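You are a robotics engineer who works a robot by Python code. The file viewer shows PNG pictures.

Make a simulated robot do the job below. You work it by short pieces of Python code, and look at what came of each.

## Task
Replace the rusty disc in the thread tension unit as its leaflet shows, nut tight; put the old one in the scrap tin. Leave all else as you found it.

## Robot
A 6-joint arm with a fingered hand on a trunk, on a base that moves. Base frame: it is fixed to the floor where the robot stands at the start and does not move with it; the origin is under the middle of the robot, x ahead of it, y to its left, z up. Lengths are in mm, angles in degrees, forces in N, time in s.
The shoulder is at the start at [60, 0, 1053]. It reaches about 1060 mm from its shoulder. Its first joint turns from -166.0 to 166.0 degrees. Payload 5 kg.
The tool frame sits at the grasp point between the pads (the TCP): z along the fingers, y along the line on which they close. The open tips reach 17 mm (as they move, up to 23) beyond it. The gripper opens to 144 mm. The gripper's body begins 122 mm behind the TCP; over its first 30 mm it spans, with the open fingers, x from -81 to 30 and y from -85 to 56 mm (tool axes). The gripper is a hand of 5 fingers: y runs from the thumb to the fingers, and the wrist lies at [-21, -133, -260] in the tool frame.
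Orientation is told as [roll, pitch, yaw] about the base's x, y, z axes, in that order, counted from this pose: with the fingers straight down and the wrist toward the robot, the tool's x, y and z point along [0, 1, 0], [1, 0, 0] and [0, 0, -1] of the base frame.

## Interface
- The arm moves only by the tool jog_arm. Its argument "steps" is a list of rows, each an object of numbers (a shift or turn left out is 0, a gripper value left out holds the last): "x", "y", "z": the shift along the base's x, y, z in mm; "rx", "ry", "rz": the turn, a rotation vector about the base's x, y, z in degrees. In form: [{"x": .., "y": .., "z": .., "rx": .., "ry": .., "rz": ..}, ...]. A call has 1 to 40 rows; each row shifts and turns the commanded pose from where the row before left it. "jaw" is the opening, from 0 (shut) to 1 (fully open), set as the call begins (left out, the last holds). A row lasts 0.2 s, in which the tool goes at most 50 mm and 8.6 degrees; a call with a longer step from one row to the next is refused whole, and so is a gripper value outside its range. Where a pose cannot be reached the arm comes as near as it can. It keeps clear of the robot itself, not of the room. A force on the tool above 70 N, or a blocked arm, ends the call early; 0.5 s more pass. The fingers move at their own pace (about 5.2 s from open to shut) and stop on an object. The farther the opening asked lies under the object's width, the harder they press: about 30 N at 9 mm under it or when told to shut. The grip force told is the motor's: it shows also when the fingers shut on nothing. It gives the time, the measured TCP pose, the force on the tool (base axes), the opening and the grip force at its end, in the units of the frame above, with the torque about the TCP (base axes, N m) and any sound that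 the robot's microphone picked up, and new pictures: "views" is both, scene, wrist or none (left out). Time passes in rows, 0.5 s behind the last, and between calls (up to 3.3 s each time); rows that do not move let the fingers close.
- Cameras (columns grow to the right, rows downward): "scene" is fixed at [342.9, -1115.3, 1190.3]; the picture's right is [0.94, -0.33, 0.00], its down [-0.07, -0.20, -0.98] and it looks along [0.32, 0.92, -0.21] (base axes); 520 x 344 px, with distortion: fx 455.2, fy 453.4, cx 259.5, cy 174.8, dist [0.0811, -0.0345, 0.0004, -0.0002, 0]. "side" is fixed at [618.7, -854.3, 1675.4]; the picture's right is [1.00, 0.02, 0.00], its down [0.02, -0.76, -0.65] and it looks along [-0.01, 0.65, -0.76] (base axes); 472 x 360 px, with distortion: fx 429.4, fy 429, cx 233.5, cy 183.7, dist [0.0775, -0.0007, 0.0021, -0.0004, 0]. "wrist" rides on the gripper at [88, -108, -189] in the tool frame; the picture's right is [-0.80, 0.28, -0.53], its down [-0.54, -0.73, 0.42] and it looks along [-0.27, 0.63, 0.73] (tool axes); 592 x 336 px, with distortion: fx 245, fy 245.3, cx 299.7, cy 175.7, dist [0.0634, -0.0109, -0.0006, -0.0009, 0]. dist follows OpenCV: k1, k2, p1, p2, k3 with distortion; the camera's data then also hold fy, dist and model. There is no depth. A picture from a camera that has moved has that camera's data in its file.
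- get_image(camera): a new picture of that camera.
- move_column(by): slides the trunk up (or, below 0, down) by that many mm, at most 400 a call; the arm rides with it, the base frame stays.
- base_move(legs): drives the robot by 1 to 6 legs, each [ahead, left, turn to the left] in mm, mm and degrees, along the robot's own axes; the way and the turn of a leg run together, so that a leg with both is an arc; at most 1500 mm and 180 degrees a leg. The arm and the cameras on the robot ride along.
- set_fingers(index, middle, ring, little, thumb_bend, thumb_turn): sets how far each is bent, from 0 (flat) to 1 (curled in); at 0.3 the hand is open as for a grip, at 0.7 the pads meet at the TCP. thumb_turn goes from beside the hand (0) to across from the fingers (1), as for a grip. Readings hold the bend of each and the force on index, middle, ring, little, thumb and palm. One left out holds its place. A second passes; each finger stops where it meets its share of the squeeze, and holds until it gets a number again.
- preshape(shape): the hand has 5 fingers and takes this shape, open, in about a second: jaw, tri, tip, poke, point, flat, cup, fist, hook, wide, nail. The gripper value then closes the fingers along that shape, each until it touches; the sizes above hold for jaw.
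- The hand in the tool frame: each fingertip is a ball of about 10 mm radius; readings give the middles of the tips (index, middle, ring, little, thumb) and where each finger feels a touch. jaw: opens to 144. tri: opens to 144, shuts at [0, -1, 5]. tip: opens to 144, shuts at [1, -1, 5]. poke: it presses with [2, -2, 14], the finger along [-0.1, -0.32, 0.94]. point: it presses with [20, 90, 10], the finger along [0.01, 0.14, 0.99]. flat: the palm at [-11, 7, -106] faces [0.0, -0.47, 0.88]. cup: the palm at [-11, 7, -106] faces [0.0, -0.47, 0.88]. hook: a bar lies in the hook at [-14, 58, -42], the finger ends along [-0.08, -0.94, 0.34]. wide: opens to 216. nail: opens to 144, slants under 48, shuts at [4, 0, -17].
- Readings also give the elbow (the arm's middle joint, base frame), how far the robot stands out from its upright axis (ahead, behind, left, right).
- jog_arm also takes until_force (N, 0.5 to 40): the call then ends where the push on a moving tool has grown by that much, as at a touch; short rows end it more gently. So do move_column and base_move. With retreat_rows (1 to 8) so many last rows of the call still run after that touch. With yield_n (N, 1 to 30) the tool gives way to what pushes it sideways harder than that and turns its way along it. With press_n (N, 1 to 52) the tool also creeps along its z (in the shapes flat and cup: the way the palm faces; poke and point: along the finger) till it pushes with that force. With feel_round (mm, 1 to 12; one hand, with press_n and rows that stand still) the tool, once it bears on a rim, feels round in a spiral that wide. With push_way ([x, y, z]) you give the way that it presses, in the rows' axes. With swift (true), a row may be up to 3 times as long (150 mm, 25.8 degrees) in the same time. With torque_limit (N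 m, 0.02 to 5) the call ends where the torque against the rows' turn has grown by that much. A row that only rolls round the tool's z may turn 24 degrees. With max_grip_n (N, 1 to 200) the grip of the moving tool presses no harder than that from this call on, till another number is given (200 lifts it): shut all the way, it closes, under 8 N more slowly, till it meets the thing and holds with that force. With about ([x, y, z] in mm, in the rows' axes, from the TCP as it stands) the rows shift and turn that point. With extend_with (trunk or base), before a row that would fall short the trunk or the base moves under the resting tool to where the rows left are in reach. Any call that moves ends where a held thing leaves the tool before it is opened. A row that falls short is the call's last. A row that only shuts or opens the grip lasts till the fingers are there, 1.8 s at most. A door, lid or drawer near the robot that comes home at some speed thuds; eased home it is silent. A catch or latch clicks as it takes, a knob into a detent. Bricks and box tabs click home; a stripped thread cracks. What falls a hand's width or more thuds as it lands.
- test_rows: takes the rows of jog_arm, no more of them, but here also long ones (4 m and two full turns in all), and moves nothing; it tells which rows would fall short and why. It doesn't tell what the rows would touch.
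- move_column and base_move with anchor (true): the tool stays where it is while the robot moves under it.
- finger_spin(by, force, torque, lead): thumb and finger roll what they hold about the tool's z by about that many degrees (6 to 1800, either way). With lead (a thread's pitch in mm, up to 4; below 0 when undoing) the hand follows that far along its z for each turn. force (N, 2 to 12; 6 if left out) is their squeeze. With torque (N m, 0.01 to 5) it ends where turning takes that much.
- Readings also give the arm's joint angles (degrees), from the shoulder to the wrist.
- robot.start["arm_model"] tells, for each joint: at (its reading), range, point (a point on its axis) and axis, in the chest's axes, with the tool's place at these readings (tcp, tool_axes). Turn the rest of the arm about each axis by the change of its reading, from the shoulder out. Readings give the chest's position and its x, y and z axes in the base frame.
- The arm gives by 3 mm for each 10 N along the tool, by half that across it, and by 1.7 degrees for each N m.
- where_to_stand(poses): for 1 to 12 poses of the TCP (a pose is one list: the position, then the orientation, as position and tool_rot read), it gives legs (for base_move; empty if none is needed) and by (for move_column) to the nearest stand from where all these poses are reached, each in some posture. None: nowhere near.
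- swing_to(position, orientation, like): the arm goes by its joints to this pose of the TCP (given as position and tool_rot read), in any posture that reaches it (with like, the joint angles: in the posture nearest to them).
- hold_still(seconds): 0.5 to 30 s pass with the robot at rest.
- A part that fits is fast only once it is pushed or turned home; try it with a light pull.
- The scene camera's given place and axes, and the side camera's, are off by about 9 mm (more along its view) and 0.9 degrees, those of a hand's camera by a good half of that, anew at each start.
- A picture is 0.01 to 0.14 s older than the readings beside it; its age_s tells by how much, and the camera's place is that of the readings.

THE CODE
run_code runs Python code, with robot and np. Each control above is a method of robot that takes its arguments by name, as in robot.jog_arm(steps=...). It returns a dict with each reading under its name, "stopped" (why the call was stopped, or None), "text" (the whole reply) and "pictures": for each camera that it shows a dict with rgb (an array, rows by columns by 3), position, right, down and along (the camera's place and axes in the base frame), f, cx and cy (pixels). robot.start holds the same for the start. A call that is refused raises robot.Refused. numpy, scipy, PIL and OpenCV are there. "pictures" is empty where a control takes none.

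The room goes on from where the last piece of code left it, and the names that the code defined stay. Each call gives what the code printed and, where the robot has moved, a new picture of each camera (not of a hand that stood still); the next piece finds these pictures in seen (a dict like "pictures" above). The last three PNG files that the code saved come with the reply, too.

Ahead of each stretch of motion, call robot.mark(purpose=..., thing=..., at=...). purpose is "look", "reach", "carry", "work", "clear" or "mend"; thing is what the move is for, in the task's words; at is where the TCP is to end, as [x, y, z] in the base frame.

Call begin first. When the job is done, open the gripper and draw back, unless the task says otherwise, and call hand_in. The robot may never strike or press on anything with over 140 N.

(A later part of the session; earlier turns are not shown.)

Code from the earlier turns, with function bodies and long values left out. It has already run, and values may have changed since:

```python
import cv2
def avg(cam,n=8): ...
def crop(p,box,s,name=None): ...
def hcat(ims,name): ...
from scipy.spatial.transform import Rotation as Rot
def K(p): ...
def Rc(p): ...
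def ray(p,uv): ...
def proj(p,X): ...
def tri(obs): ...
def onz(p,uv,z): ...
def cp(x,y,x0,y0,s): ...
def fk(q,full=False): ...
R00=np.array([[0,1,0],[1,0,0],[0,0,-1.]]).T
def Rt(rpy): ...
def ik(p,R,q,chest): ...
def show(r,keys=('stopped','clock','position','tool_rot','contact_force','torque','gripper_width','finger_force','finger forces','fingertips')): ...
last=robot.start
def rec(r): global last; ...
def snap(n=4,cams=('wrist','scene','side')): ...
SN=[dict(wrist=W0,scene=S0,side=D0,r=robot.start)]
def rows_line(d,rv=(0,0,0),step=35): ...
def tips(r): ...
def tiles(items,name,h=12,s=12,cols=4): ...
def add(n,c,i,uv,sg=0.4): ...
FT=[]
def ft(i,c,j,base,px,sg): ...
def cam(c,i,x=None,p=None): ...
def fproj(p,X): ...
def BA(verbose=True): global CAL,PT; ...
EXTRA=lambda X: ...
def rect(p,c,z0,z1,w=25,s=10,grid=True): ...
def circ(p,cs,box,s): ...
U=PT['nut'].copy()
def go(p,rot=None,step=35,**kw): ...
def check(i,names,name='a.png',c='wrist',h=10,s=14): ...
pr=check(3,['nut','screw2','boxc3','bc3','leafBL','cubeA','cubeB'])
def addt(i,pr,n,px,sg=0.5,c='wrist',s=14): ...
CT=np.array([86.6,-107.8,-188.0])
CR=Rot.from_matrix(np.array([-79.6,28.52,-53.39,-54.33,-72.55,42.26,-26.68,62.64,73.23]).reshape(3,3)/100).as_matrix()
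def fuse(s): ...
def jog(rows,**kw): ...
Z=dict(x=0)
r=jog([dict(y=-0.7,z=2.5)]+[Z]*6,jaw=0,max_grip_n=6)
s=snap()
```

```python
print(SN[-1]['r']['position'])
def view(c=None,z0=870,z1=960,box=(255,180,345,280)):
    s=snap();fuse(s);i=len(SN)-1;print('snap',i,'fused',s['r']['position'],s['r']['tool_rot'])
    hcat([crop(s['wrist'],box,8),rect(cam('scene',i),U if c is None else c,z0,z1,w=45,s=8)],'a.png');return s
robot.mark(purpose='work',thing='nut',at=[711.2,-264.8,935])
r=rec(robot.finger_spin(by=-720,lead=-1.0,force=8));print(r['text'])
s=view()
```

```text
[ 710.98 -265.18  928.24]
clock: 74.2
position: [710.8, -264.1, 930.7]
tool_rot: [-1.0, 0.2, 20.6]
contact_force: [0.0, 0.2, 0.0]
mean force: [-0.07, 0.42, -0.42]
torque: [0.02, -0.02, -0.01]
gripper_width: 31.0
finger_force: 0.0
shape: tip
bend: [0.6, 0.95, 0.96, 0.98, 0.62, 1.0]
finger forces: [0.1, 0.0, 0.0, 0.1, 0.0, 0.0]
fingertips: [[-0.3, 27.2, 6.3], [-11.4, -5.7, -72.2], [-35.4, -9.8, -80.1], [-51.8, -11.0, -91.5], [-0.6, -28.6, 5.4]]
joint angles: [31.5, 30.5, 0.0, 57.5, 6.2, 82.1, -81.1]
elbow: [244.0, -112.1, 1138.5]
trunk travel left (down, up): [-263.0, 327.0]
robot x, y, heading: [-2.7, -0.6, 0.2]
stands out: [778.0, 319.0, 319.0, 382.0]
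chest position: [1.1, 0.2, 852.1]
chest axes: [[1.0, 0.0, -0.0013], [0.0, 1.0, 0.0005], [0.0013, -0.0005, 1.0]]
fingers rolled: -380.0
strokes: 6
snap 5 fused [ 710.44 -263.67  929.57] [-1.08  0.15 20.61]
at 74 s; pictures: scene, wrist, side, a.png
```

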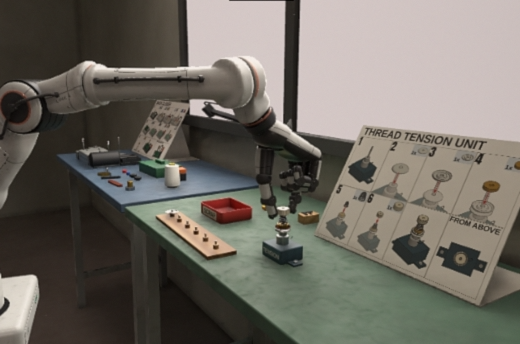

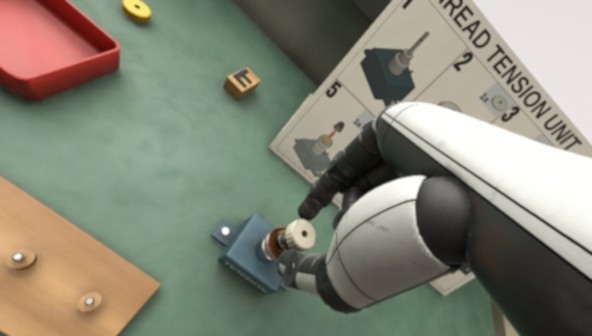

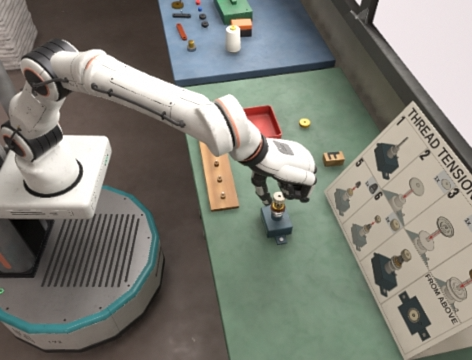

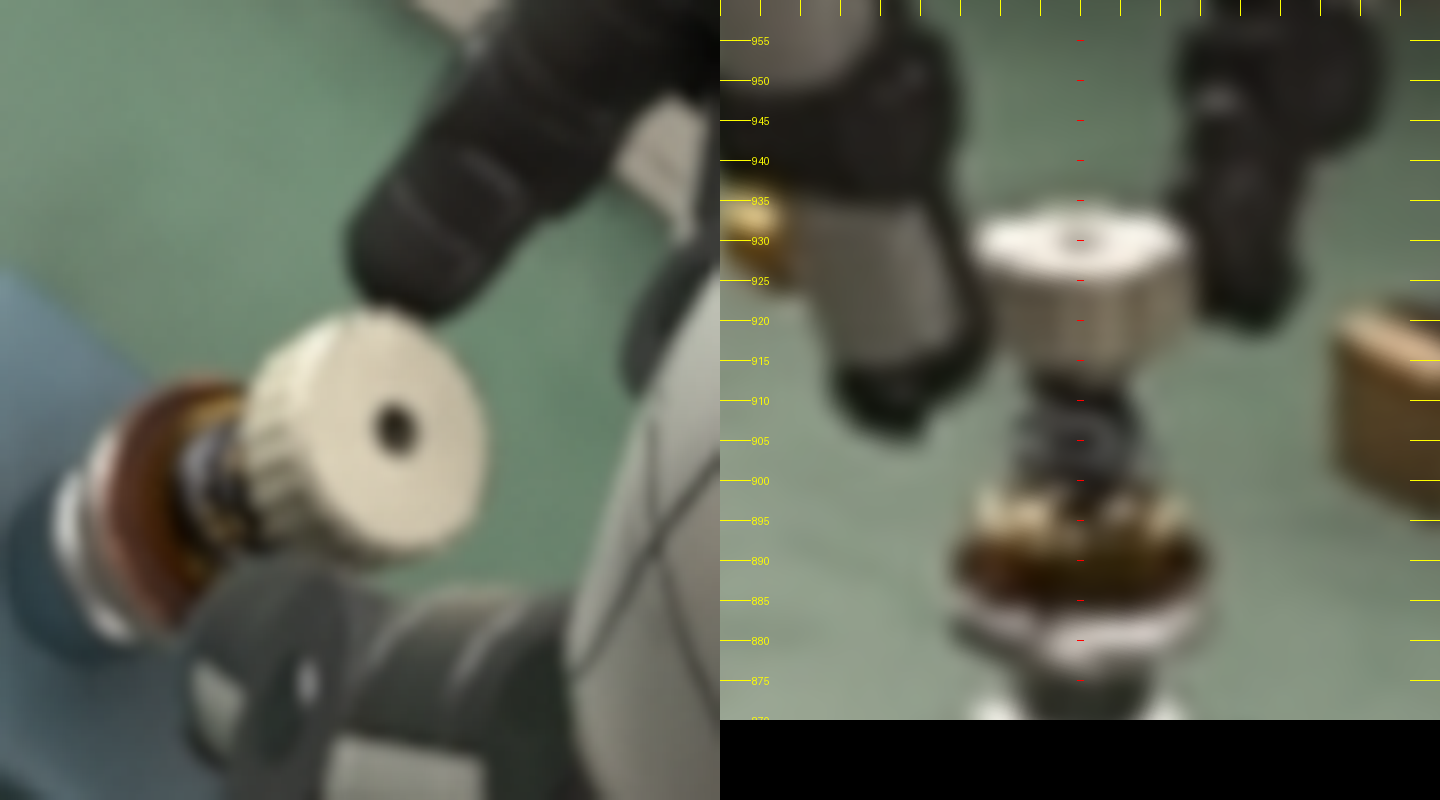

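```python
r=rec(robot.finger_spin(by=-720,lead=-1.0,force=8));print(r['text'])
s=view()
```

```text
clock: 144.0
position: [710.0, -263.3, 930.5]
tool_rot: [-2.5, -0.1, 20.6]
contact_force: [1.0, -0.2, 0.1]
mean force: [-0.42, 0.11, -0.19]
torque: [0.0, 0.0, 0.02]
gripper_width: 26.3
finger_force: 0.0
shape: tip
bend: [0.61, 0.96, 0.97, 0.98, 0.62, 1.0]
finger forces: [0.0, 0.0, 0.0, 0.1, 0.0, 0.1]
fingertips: [[0.2, 25.4, 6.3], [-11.7, -5.9, -73.8], [-36.2, -9.9, -82.9], [-51.8, -11.0, -91.5], [-0.5, -26.2, 4.7]]
joint angles: [31.2, 29.3, 0.0, 59.3, 6.5, 79.9, -80.9]
elbow: [238.3, -106.2, 1143.4]
trunk travel left (down, up): [-263.0, 327.0]
robot x, y, heading: [-2.7, -0.6, 0.2]
stands out: [777.0, 319.0, 319.0, 376.0]
chest position: [1.1, 0.2, 852.1]
chest axes: [[1.0, 0.0, -0.0013], [0.0, 1.0, 0.0005], [0.0013, -0.0005, 1.0]]
fingers rolled: -420.0
strokes: 7
snap 6 fused [ 709.87 -263.16  930.28] [-2.49 -0.07 20.56]
at 144 s; pictures: scene, wrist, side, a.png
```

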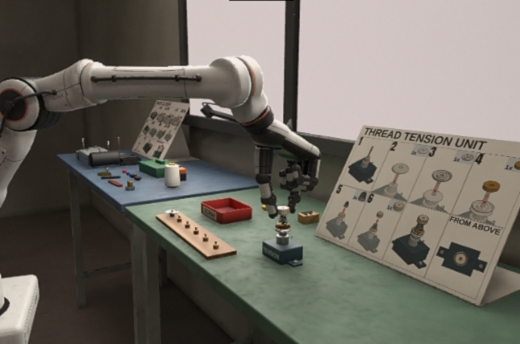

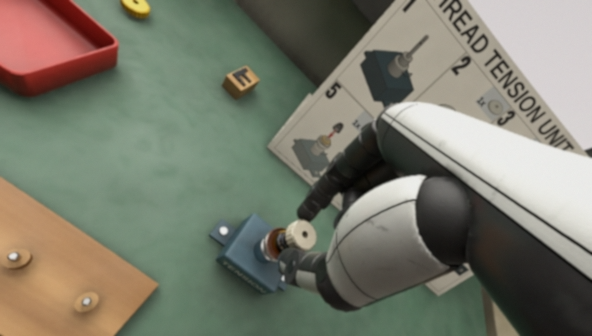

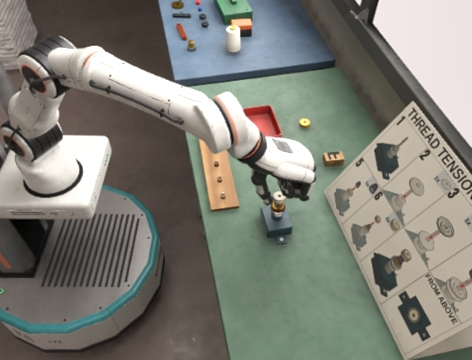

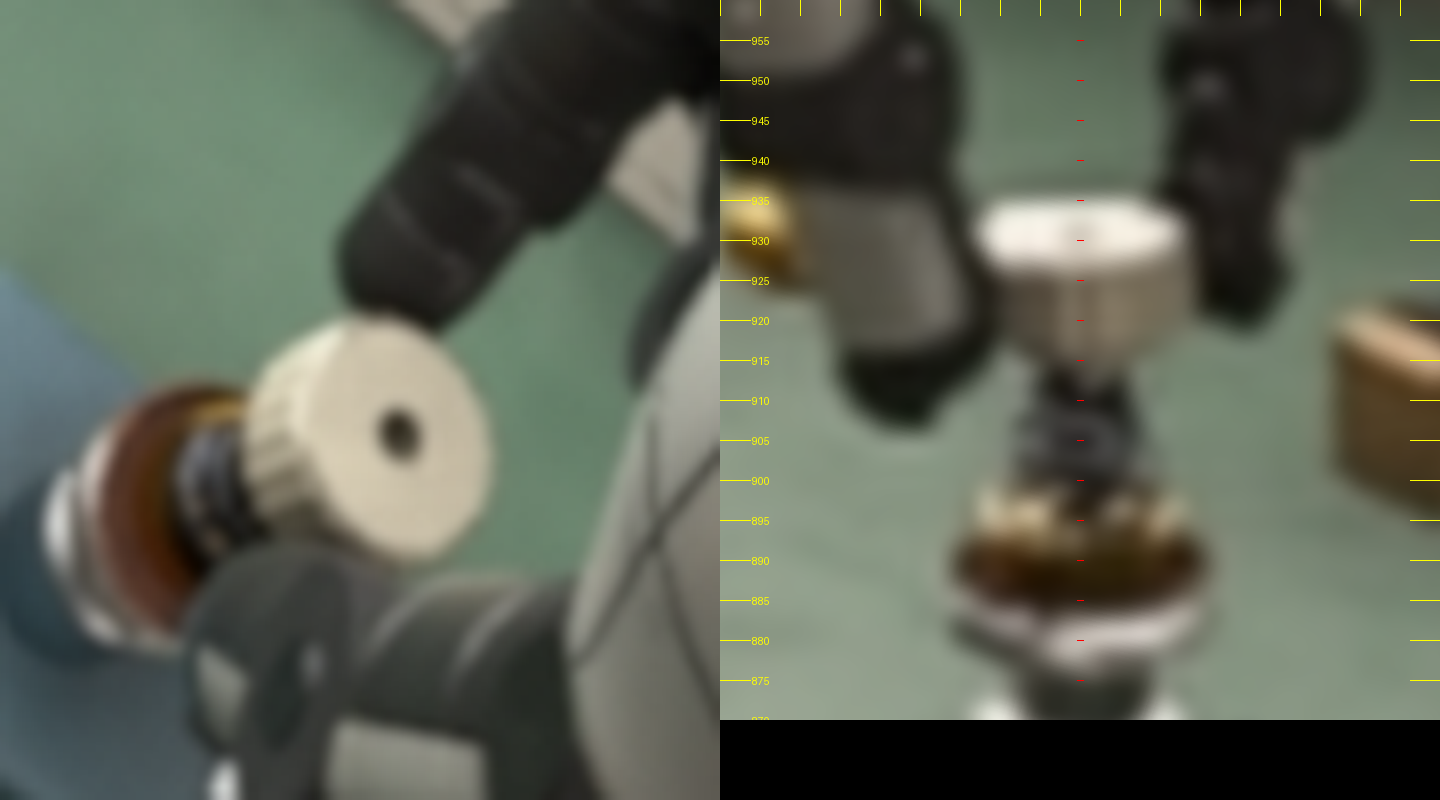

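```python
r=jog([dict(x=0.9,y=-1.2,rx=3.0)])
r=rec(robot.finger_spin(by=-720,lead=-1.0,force=8));print(r['text'])
s=view()
```

```text
stopped: None; clock: 145.3; position: [710.1, -265.3, 929.1]; tool_rot: [0.4, -1.0, 20.6]; contact_force: [-0.2, 1.1, -0.1]; torque: [0.01, -0.01, -0.01]; gripper_width: 26.3; finger_force: 0.0; finger forces: [0.1, 0.1, 0.0, 0.0, 0.1, 0.0]; fingertips: [[0.2, 25.4, 6.3], [-11.5, -5.1, -67.1], [-34.8, -9.9, -79.3], [-50.7, -11.7, -87.4], [-0.5, -26.2, 4.7]]
clock: 215.9
position: [710.8, -265.2, 930.9]
tool_rot: [-1.7, -1.2, 20.8]
contact_force: [0.8, -0.2, 0.1]
mean force: [-0.57, 0.31, 0.02]
torque: [0.02, 0.04, 0.02]
gripper_width: 26.0
finger_force: 0.0
shape: tip
bend: [0.62, 1.0, 1.0, 1.0, 0.63, 1.0]
finger forces: [0.4, 0.1, 0.0, 0.0, 0.2, 0.0]
fingertips: [[1.4, 23.2, 5.7], [-11.7, -2.4, -84.2], [-35.5, -6.0, -92.7], [-52.4, -8.2, -100.2], [0.8, -24.5, 5.1]]
touch: [[-1.7, 13.5, 6.0], -, -, -, -]
joint angles: [31.9, 29.4, 0.0, 59.4, 8.2, 80.3, -82.1]
elbow: [236.8, -106.2, 1142.1]
trunk travel left (down, up): [-263.0, 327.0]
robot x, y, heading: [-2.7, -0.6, 0.2]
stands out: [775.0, 319.0, 319.0, 382.0]
chest position: [1.1, 0.2, 852.1]
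chest axes: [[1.0, 0.0, -0.0013], [0.0, 1.0, 0.0005], [0.0013, -0.0005, 1.0]]
fingers rolled: -420.0
strokes: 7
snap 7 fused [ 710.15 -264.46  930.8 ] [-1.66 -1.17 20.82]
at 216 s; pictures: scene, wrist, side, a.png
```

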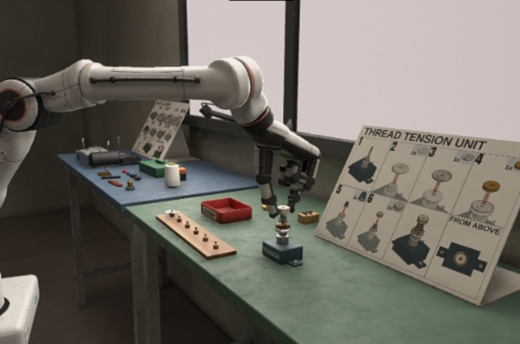

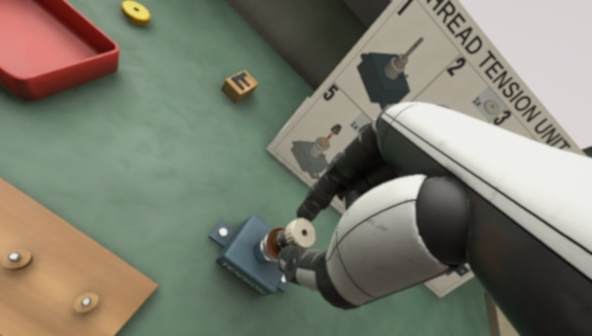

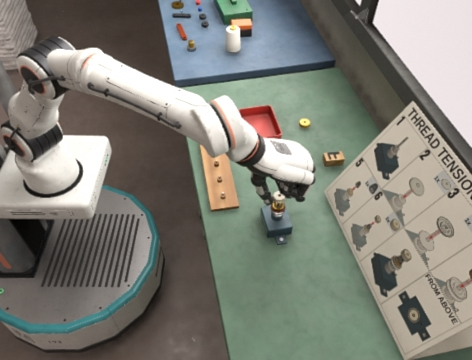

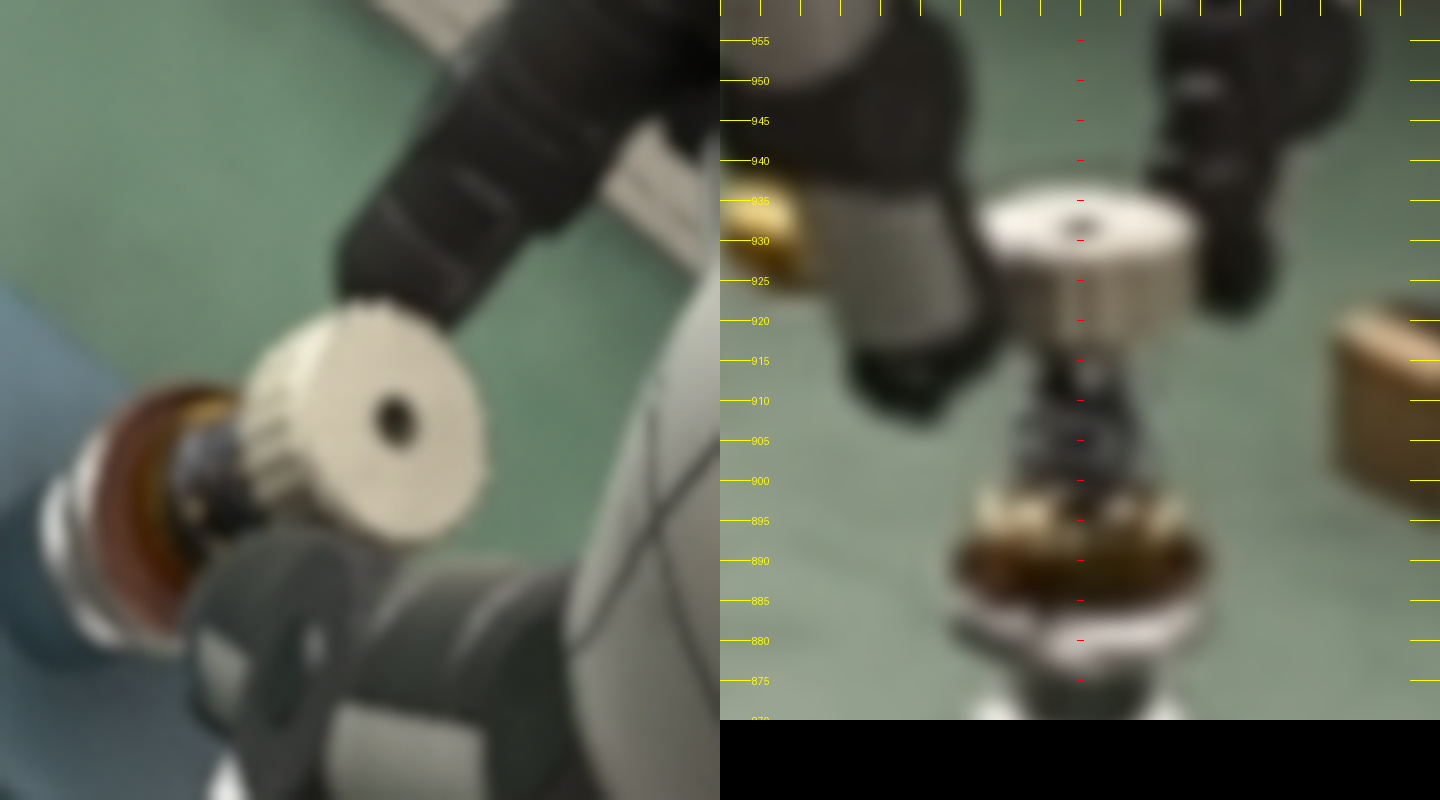

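```python
def level(d=(0,0,0),rot=(0,0,None),**kw):
    rot=[rot[0],rot[1],last['tool_rot'][2] if rot[2] is None else rot[2]]
    rv=np.degrees(Rot.from_matrix(Rt(rot)@Rt(last['tool_rot']).T).as_rotvec())
    return jog(rows_line(d,rv),**kw)
r=level((0.6,0,0.3),(0.6,0,None))
r=rec(robot.finger_spin(by=-720,lead=-1.0,force=8));print(r['text'])
s=view()
```

```text
stopped: None; clock: 216.6; position: [710.9, -264.9, 931.2]; tool_rot: [0.5, 0.2, 20.9]; contact_force: [-0.5, 0.5, 0.5]; torque: [-0.01, 0.01, 0.0]; gripper_width: 28.4; finger_force: 0.0; finger forces: [0.5, 0.0, 0.1, 0.0, 0.2, 0.0]; fingertips: [[1.1, 22.6, 4.6], [-11.7, -2.4, -84.2], [-35.5, -6.0, -92.7], [-52.4, -8.2, -100.2], [0.8, -24.5, 5.1]]
clock: 266.6
position: [709.8, -266.3, 937.2]
tool_rot: [-0.7, 0.0, 21.3]
contact_force: [-0.1, -0.5, -0.1]
torque: [0.03, 0.01, -0.04]
gripper_width: 25.3
finger_force: 8.0
shape: tip
bend: [0.63, 1.0, 1.0, 1.0, 0.63, 1.0]
finger forces: [6.8, 0.0, 0.0, 0.1, 7.0, 0.0]
fingertips: [[-0.3, 21.9, 4.9], [-12.6, -4.4, -83.9], [-35.1, -7.4, -92.8], [-52.4, -8.2, -100.2], [0.0, -21.8, 5.1]]
touch: [[1.1, 14.9, 6.2], -, -, -, [-0.1, -14.3, 3.7]]
joint angles: [31.9, 31.5, 0.0, 55.0, 5.5, 84.7, -82.0]
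elbow: [245.3, -115.8, 1134.2]
trunk travel left (down, up): [-263.0, 327.0]
robot x, y, heading: [-2.7, -0.6, 0.2]
stands out: [779.0, 319.0, 319.0, 386.0]
chest position: [1.1, 0.2, 852.1]
chest axes: [[1.0, 0.0, -0.0013], [0.0, 1.0, 0.0005], [0.0013, -0.0005, 1.0]]
fingers rolled: -300.0
strokes: 5
stopped: it has come off its thread and is still held
snap 8 fused [ 709.64 -265.23  936.65] [-0.7   0.07 21.26]
at 267 s; pictures: scene, wrist, side, a.png
```

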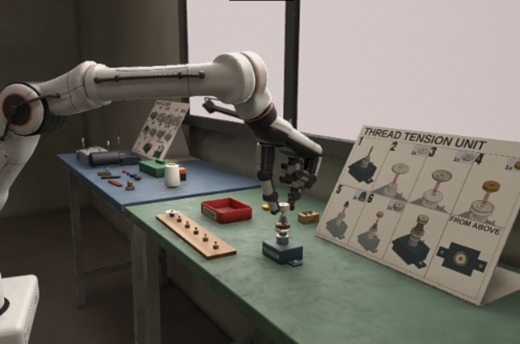

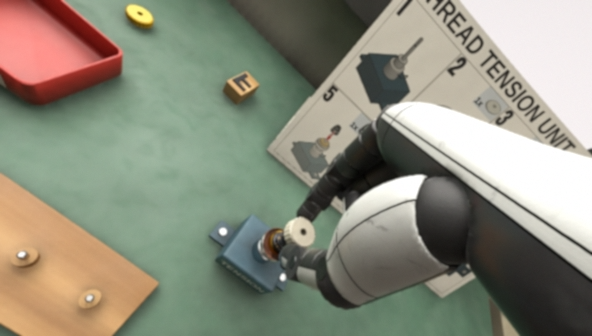

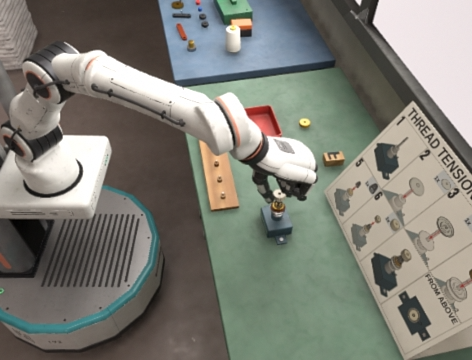

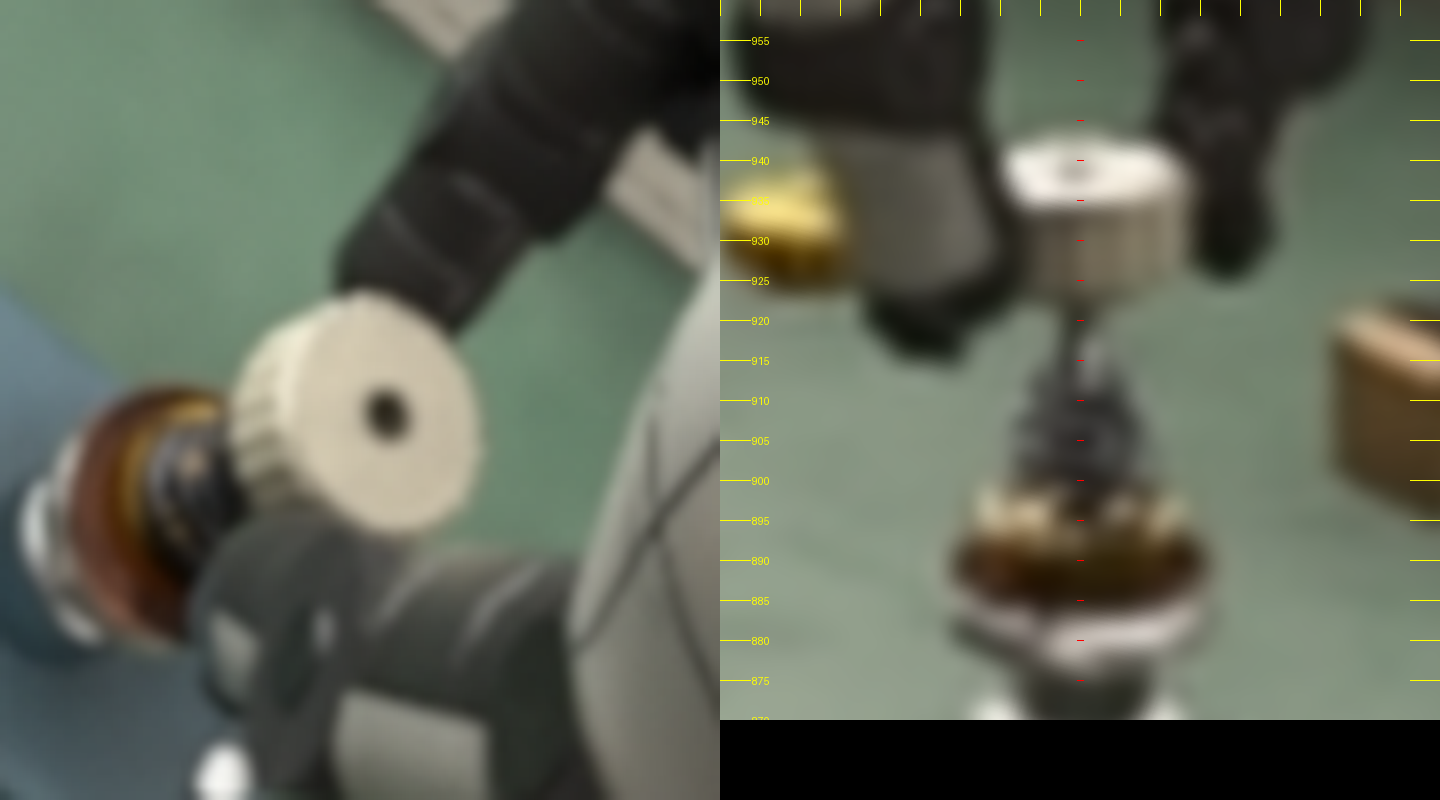

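```python
def blob(p,uv,rad=4,dark=False,search=3):
    a=p['f32'][...,2] if not dark else -p['f32'].mean(2)
    g=cv2.GaussianBlur(a,(0,0),1.0);u,v=int(round(uv[0])),int(round(uv[1]))
    w=g[v-search:v+search+1,u-search:u+search+1];k=np.unravel_index(w.argmax(),w.shape);c=np.array([u-search+k[1],v-search+k[0]],float)
    Y,X=np.mgrid[:a.shape[0],:a.shape[1]]
    for _ in range(4):
        m=(X-c[0])**2+(Y-c[1])**2<=rad**2;val=a[m];th=0.5*(val.max()+np.percentile(val,25));wt=np.clip(val-th,0,None)
        c=np.array([(X[m]*wt).sum(),(Y[m]*wt).sum()])/wt.sum()
    return c
def corner(p,uv):
    g=(p['f32'][...,0]-p['f32'][...,1]+100).astype(np.float32)
    return cv2.cornerSubPix(g,np.array([[uv]],np.float32),(7,7),(1,1),(3,40,0.01))[0,0]
it=[]
for i in (5,6,7,8):
    p=cam('wrist',i)
    for n,rad in (('screw2',7),('tip5',5),('tip6',5)):
        pu=fproj(p,PT[n])[0];uv=blob(p,pu,rad);print(i,n,uv-pu);add(n,'wrist',i,uv,0.3);it.append((n,p,uv))
    pu=fproj(p,PT['yellow'])[0];uv=blob(p,pu,4,True);print(i,'yellow',uv-pu);it.append(('y',p,uv));add('yellow','wrist',i,uv,0.5)
tiles(it,'a.png',h=10,s=14)
BA()
```

```text
5 screw2 [ 0.08 -0.07]
5 tip5 [-0.99 -0.06]
5 tip6 [-0.17 -0.74]
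5 yellow [-0.13  0.17]
6 screw2 [-0.35  0.41]
6 tip5 [-1.93  0.99]
6 tip6 [-1.05  0.27]
Traceback (most recent call last):
  File "code19", line 19, in <module>
    pu=fproj(p,PT['yellow'])[0];uv=blob(p,pu,4,True);print(i,'yellow',uv-pu);it.append(('y',p,uv));add('yellow','wrist',i,uv,0.5)
                                   ~~~~^^^^^^^^^^^^^
  File "code19", line 5, in blob
    w=g[v-search:v+search+1,u-search:u+search+1];k=np.unravel_index(w.argmax(),w.shape);c=np.array([u-search+k[1],v-search+k[0]],float)
                                                                    ~~~~~~~~^^
ValueError: attempt to get argmax of an empty sequence
at 267 s; pictures: none, as the robot has not moved
```

```python
for i in (7,8):
    p=cam('wrist',i)
    for n,rad in (('screw2',7),('tip5',5),('tip6',5)):
        pu=fproj(p,PT[n])[0];uv=blob(p,pu,rad);print(i,n,uv-pu);add(n,'wrist',i,uv,0.3);it.append((n,p,uv))
tiles(it,'a.png',h=10,s=14)
BA()
it=[]
for i in (5,6,7,8):
    p=cam('wrist',i)
    for n in ('bc3','leafBL','cubeA','leafBR'): it.append((f'{i}{n}',p,fproj(p,PT[n])[0]))
tiles(it,'b.png',h=10,s=14)
```

```text
7 screw2 [0.14 0.09]
7 tip5 [0.08 0.34]
7 tip6 [ 0.39 -0.59]
8 screw2 [-0.65  0.28]
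8 tip5 [-1.92  0.57]
8 tip6 [-1.22 -0.1 ]
nut [ 710.4 -264.8  929.1] [0.5 0.5 0.7] [[0.0, -0.1], [-0.1, 0.0], [-0.0, 0.1], [0.2, 0.0], [-0.0, 0.2], [-0.1, -0.2]]
screw [ 721.3 -309.8  827.4] [0.8 0.7 1. ] [[-0.1, 0.1], [-0.1, -0.1], [0.4, -0.0], [-0.2, -0.3]]
boxc1 [ 689.3 -305.4  851.4] [1.5 2.8 2.4] [[-0.3, -0.1], [0.3, 0.2]]
boxc2 [ 746.6 -291.   851.2] [1.6 2.9 2.5] [[0.1, 0.0], [-0.1, -0.1]]
boxc3 [ 675.3 -237.6  850.8] [0.8 0.7 1.4] [[0.1, -0.1], [0.1, -0.3], [0.3, 0.6], [-0.1, 0.0], [-0.1, -0.2]]
peg2base [539.8  19.3 834.7] [1.7 5.  3.2] [[0.0, 0.0], [-0.0, -0.0]]
newdisc [529.9  74.  845.4] [1.8 5.5 3.3] [[-0.2, -0.1], [0.2, 0.1]]
bc1 [490.2 102.1 828.8] [1.9 3.7 1.2] [[-0.1, -0.0], [0.1, 0.0]]
bc2 [ 555.3 -231.3  828.8] [0.9 0.9 1.1] [[-0.1, -0.2], [-0.6, 0.3], [0.0, -0.4], [0.1, 0.3]]
bc3 [ 622.8 -218.5  828.9] [0.7 0.6 1.1] [[0.3, 0.2], [0.0, 0.1], [0.2, 0.6], [-0.1, -0.5], [0.1, -0.0], [-0.1, 0.2]]
yellow [809.8  87.8 833.7] [2.  2.4 2.5] [[0.0, 0.1], [0.2, -0.3], [-0.0, 0.2], [0.0, -0.1]]
leafBL [ 837.5 -162.5  823.9] [1.3 0.8 1.6] [[0.2, -0.3], [-0.2, -0.6], [-0.6, 0.2], [0.1, -0.2], [0.3, 0.3], [0.1, -0.1]]
leafBR [ 939.6 -569.8  824. ] [2.1 1.6 1.6] [[0.0, 0.0], [0.1, 0.1], [-0.7, 0.3]]
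leafTL [ 982.8 -124.8 1086.2] [2.8 4.1 2.5] [[-0.3, -0.1], [0.2, 0.1]]
screw2 [ 700.2 -218.8  827.5] [0.6 0.5 1. ] [[0.1, 0.1], [-0.2, 0.1], [0.2, 0.2], [0.1, -0.1], [-0.1, -0.0], [-0.0, -0.0], [0.0, 0.0], [0.1, -0.1]]
tip3 [551.2 -31.5 848.7] [0.9 0.9 1. ] [[-0.0, -0.2], [-0.0, 0.1], [0.0, 0.2], [0.1, 0.3]]
tip4 [561.3 -85.8 848.7] [0.9 0.8 1. ] [[-0.1, -0.2], [0.1, 0.1], [0.0, -0.1]]
tip5 [ 571.9 -139.5  848.8] [0.7 0.6 1. ] [[-0.2, 0.1], [0.1, 0.1], [0.0, 0.1], [-0.4, 0.7], [0.1, 0.1], [0.0, -0.0], [-0.1, -0.1], [-0.0, -0.0]]
tip6 [ 582.3 -193.5  848.7] [0.7 0.6 1. ] [[-0.1, -0.3], [-0.1, -0.2], [-0.0, 0.1], [-0.1, 0.0], [0.0, -0.0], [0.0, 0.0], [0.1, 0.0]]
cubeA [894.9 -40.9 846.7] [7.7 3.5 7.1] [[-0.7, -0.4], [0.5, 0.1], [0.0, 0.2]]
cubeB [902.4 -68.7 842.5] [8.  2.9 7.3] [[-0.2, -0.1], [0.2, -0.0], [-0.0, 0.1]]
tip wrist 1 0 [-0.2  0. ]
tip wrist 2 0 [ 0.4 -0.6]
tip wrist 1 4 [0.2 1.4]
tip wrist 2 4 [-0.1  0.4]
tip scene 1 0 [0.1 0.5]
tip scene 1 4 [ 0.  -0.1]
tip scene 2 0 [-0.   0.4]
tip scene 2 4 [ 0.1 -0.7]
tip side 1 4 [ 0.6 -0. ]
tip side 2 4 [ 0.1 -0.6]
tip side 2 0 [ 2.3 -1. ]
tip wrist 3 0 [-0.4  0.6]
[[ 5.64 -2.61 -0.81 -0.58 -0.71  0.42]
 [-0.37  0.65  1.95  0.35 -0.27  0.19]
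 [-2.16 -2.14  6.55 -0.14  0.23 -0.22]
 [-0.08  0.01  0.03  0.02  0.02 -0.  ]
 [ 0.21  0.11  0.13  0.02 -0.03  0.02]
 [-0.62 -0.35 -0.07 -0.02  0.03 -0.01]
 [ 0.21  0.44 -0.15 -0.01  0.   -0.  ]
 [ 0.   -0.   -0.    0.   -0.   -0.  ]
 [-0.16 -0.13 -0.13 -0.   -0.    0.01]
 [ 0.4   0.04 -0.02  0.   -0.01 -0.01]
 [-0.33  0.18  0.11  0.01  0.01  0.  ]
 [ 0.38 -0.2   0.07 -0.01 -0.01 -0.  ]] 22.032089814983586
at 267 s; pictures: a.png, b.png
```

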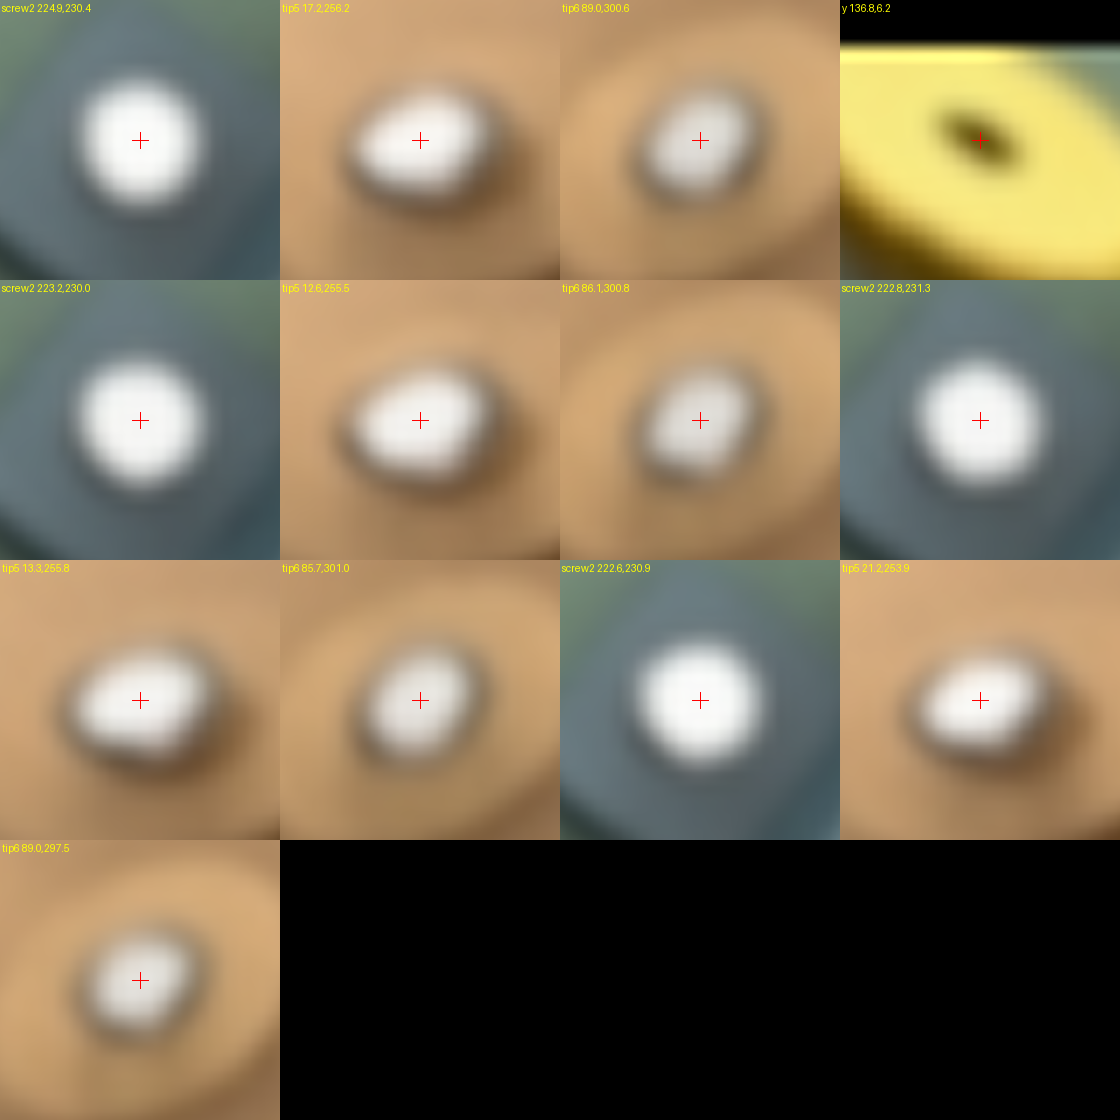

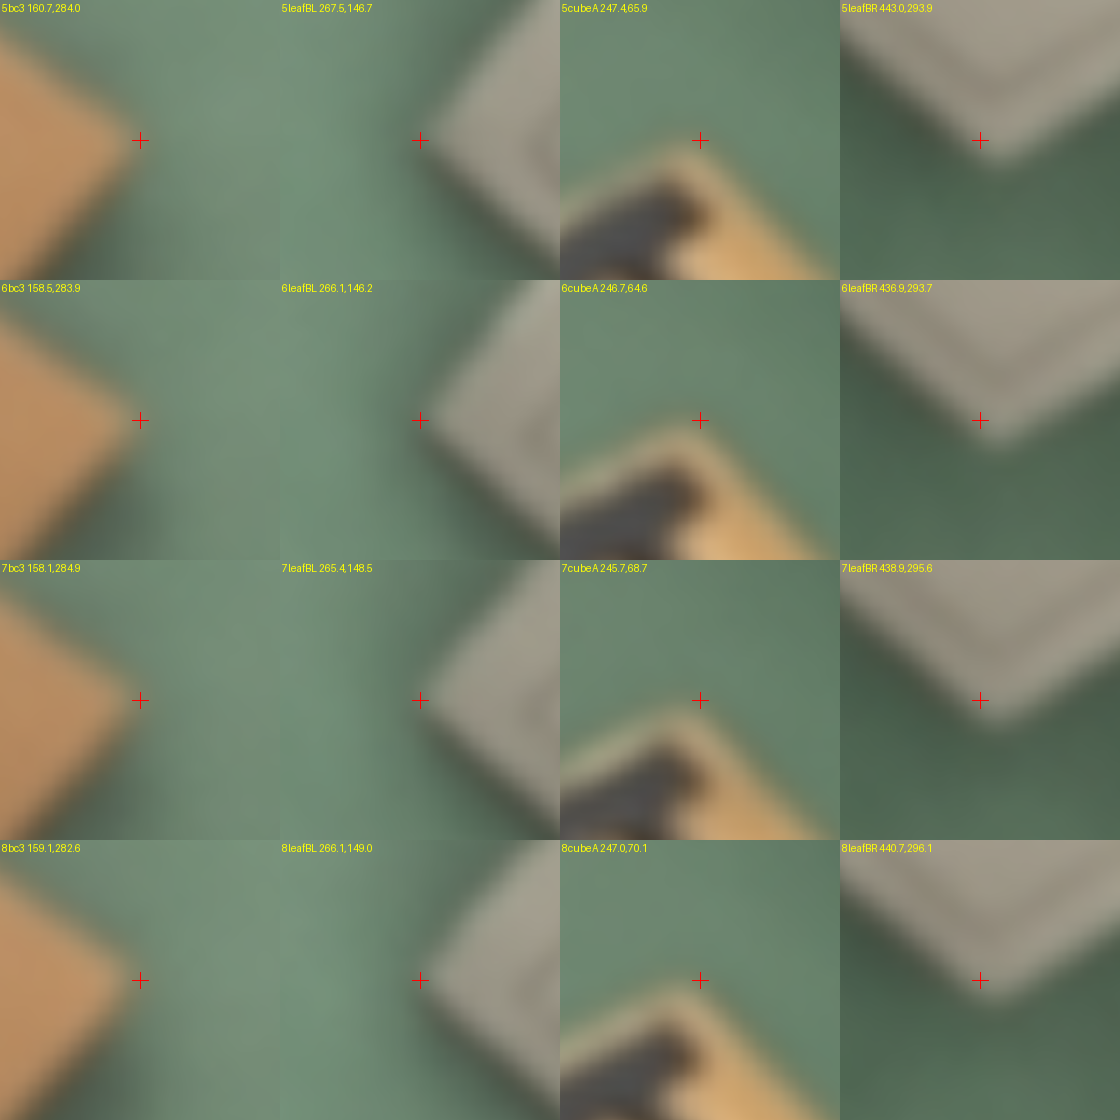

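```python
def pose(i):
    r=SN[i]['r'];t=np.array(r['position']);R=Rt(r['tool_rot'])
    if 24+6*i<=len(CAL):
        e=CAL[18+6*i:24+6*i];t=t+e[:3];R=Rot.from_rotvec(np.radians(e[3:])).as_matrix()@R
    return t,R
U=PT['nut'].copy()
p=cam('wrist',8);uv=blob(p,cp(387,416,255,180,8),5,True)
ps=cam('scene',8);us=blob(ps,fproj(ps,[U[0],U[1],938.8])[0],1.6,True,1)
X,e=tri([(p,uv),(ps,us)]);t,R=pose(8);held=R.T@(X-t);print(X,e,t,held)
def path(ws,rot=None,step=30,start=None):
    # smooth path through waypoints (absolute), turning spread over the way
    p0=pose(len(SN)-1)[0] if start is None else np.array(start,float)
    W=[p0]+[np.array(w,float) for w in ws];rows=[]
    L=sum(np.linalg.norm(b-a) for a,b in zip(W[1:],W[2:])) or 1
    rv=np.zeros(3) if rot is None else np.degrees(Rot.from_matrix(Rt(rot)@Rt(last['tool_rot']).T).as_rotvec())
    for k,(a,b) in enumerate(zip(W,W[1:])):
        st=step[k] if isinstance(step,(list,tuple)) else step
        f=1 if len(W)==2 else (0 if k==0 else np.linalg.norm(b-a)/L)
        rows+=rows_line(b-a,rv*f,st)
    return rows
YAW=10
off=Rt([0,0,YAW])@held
tgt=PT['tip6']+[0,0,12+9]-off;print(tgt)
robot.mark(purpose='carry',thing='nut',at=list(PT['tip6']+[0,0,2]-off))
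r=jog(path([t+[0,0,12],t+[-50,28,12],tgt+[12,-6,25],tgt],rot=[-0.3,0,YAW],step=[8,25,30,15]))
s=view(PT['tip6'],815,905)
```

```text
[ 709.92 -265.14  933.07] [array([-2.8,  1.8]), array([ 1.1, -0.9])] [ 710.01 -265.43  936.72] [0.35 0.03 3.64]
[ 582.31 -193.83  873.36]
stopped: None; clock: 269.5; position: [581.7, -194.8, 873.4]; tool_rot: [-0.3, 0.0, 9.9]; contact_force: [-0.4, -0.3, 0.2]; torque: [-0.02, -0.01, 0.0]; gripper_width: 26.6; finger_force: 5.9; finger forces: [5.5, 0.1, 0.1, 0.1, 5.5, 0.0]; fingertips: [[-0.3, 21.9, 4.9], [-11.2, -3.8, -82.6], [-36.7, -7.1, -93.0], [-53.2, -8.4, -100.2], [0.0, -21.8, 5.1]]
snap 9 fused [ 581.5  -194.52  873.75] [-0.33 -0.    9.92]
at 270 s; pictures: scene, wrist, side, a.png
```

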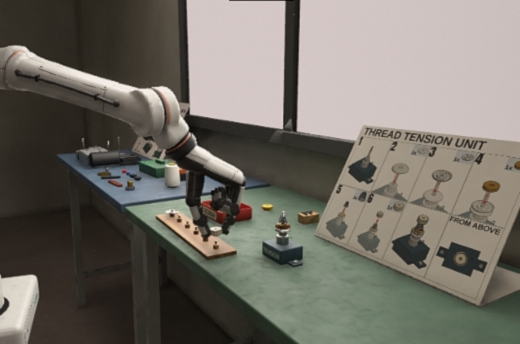

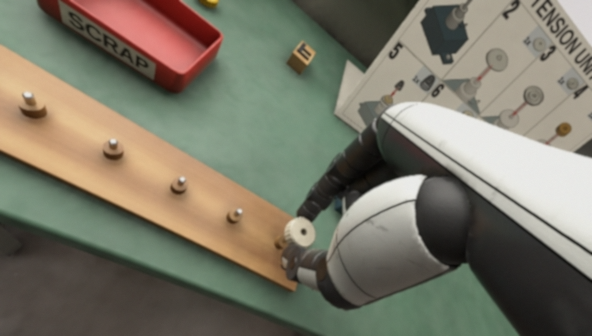

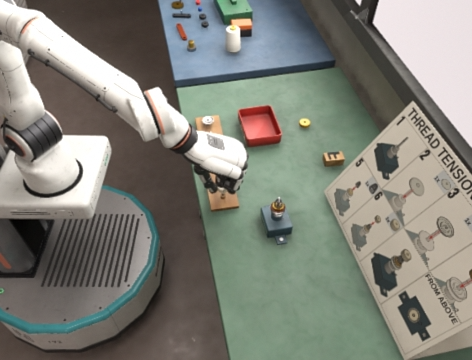

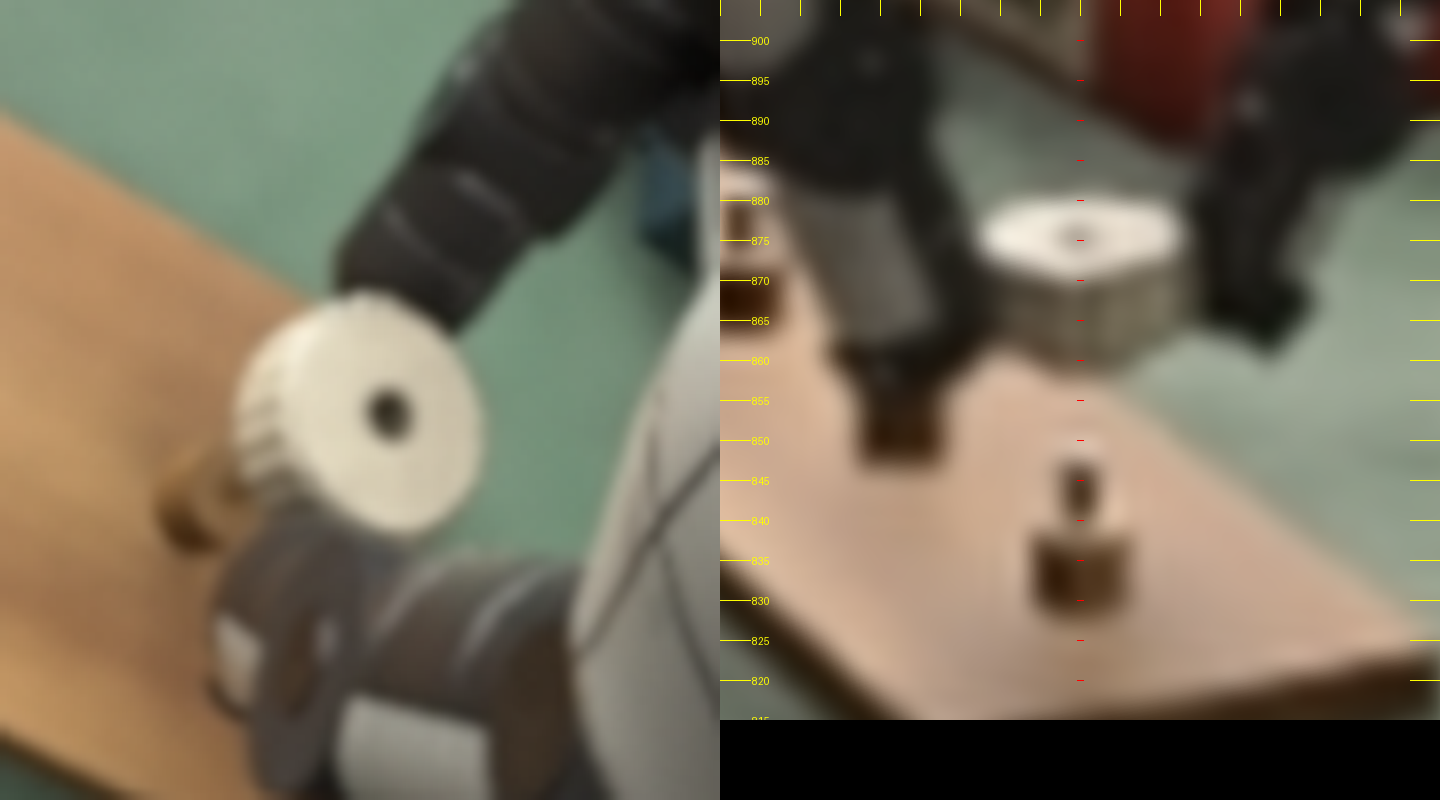

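```python
def auto(i,names,show_=True):
    p=cam('wrist',i);it=[]
    for n in names:
        pu=fproj(p,PT[n])[0];uv=blob(p,pu,7 if 'screw' in n else 4);add(n,'wrist',i,uv,0.35);it.append((n,p,uv));print(n,(uv-pu).round(1),end='; ')
    if show_: tiles(it,'b.png',h=10,s=14)
import io,contextlib
def BAq():
    with contextlib.redirect_stdout(io.StringIO()): BA(False)
PT['tip2']=2*PT['tip3']-PT['tip4'];add('tip2','side',0,cp(298,310,186,106,12),0.5)
auto(9,['tip2','tip3','tip4','tip5'])
def EXTRA(X):
    o=[(X[f'tip{k}'][2]-X['tip6'][2])/.2 for k in (2,3,4,5)]+[(X['bc1'][2]-X['bc2'][2])/.5,(X['bc3'][2]-X['bc2'][2])/.5,(X['screw'][2]-X['screw2'][2])/.3,(X['leafBL'][2]-X['leafBR'][2])/.5]
    for k in (3,4,5): o+=list((X[f'tip{k-1}']+X[f'tip{k+1}']-2*X[f'tip{k}'])[:2]/.3)
    return o
BAq()
for n in ['tip2','tip3','tip4','tip5','tip6','nut']: print(n,PT[n])
def rectuv(i,c,px,z1,w=45,s=8,x0=720,camn='scene'):
    p=cam(camn,i);c=np.array(c[:2],float);d=c-p['position'][:2];d/=np.linalg.norm(d);u=np.array([d[1],-d[0]])
    a=(px[0]-x0)/s-w;return p,fproj(p,np.r_[c+a*u,z1-px[1]/s])[0]
for i,c,pw,ps,z1 in [(8,U,(387,416),(1074,171),960),(9,PT['tip6'],(389,415),(1077,236),905)]:
    X,e=tri([(cam('wrist',i),cp(*pw,255,180,8)),rectuv(i,c,ps,z1)]);t,R=pose(i);print(X,e,t,R.T@(X-t))
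T6=PT['tip6']
hcat([circ(cam('wrist',9),[(*X,14),(X[0],X[1],X[2]-12,14),(T6[0],T6[1],838.7,6),(T6[0],T6[1],828.7,6)],(265,205,325,265),12),rect(cam('scene',9),U,870,930,w=25,s=12)],'a.png')
```

```text
tip2 [-0.2  1. ]; tip3 [-0.3  0.5]; tip4 [-0.1  0.3]; tip5 [0.2 0.6]; tip2 [540.47  22.39 848.67]
tip3 [550.86 -31.63 848.7 ]
tip4 [561.29 -85.68 848.62]
tip5 [ 571.74 -139.64  848.72]
tip6 [ 582.2  -193.62  848.67]
nut [ 710.38 -264.72  929.16]
[ 709.54 -264.75  938.68] [array([ 0.1, -0. ]), array([-0.,  0.])] [ 709.97 -265.45  936.71] [ 0.78 -0.15 -1.98]
[ 581.74 -193.8   875.59] [array([ 0., -0.]), array([-0.,  0.])] [ 581.7  -194.38  873.77] [ 0.55  0.14 -1.83]
at 270 s; pictures: b.png, a.png
```

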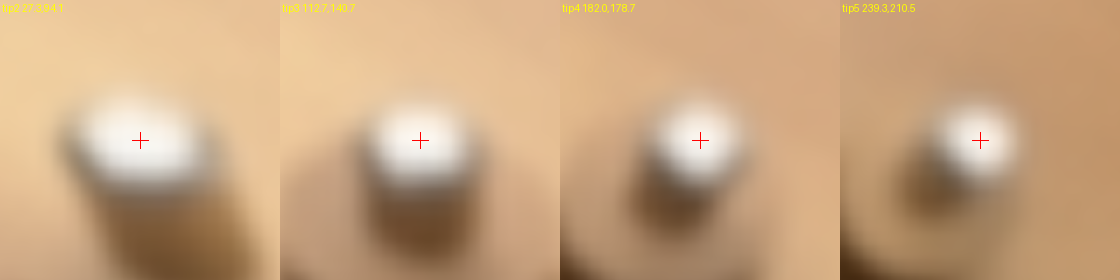

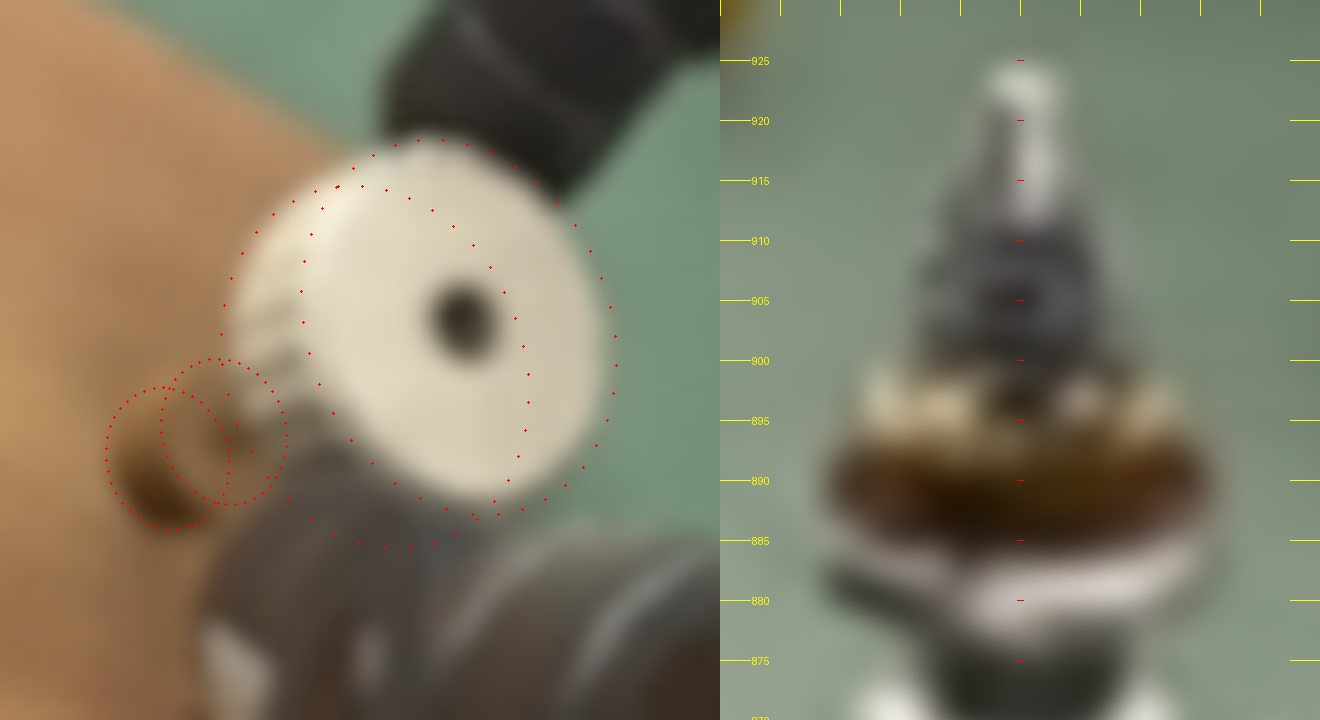

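```python
robot.mark(purpose='carry',thing='nut',at=[582.2,-194.1,849])
r=jog([dict(x=0.5,y=0.3,z=-4),dict(z=-4),dict(z=-4)]+[dict(z=-1.5)]*10,until_force=2.5)
s=view(PT['tip6'],815,905)
```

```text
stopped: stopped in row 6: the force on the tool changed by as much as was asked; the commanded pose now lies on the row's line, as far along as the tool got; clock: 271.1; position: [581.7, -193.3, 862.5]; tool_rot: [-0.3, 0.0, 10.0]; contact_force: [-0.1, -0.2, 0.9]; torque: [0.01, 0.0, -0.02]; gripper_width: 26.9; finger_force: 6.0; finger forces: [5.9, 0.1, 0.0, 0.0, 5.7, 0.1]; fingertips: [[-0.3, 21.9, 4.9], [-11.2, -3.8, -82.6], [-36.7, -7.1, -93.0], [-53.2, -8.4, -100.2], [0.0, -21.8, 5.1]]
snap 10 fused [ 582.15 -192.68  862.78] [-0.33 -0.01 10.  ]
at 271 s; pictures: scene, wrist, side, a.png
```

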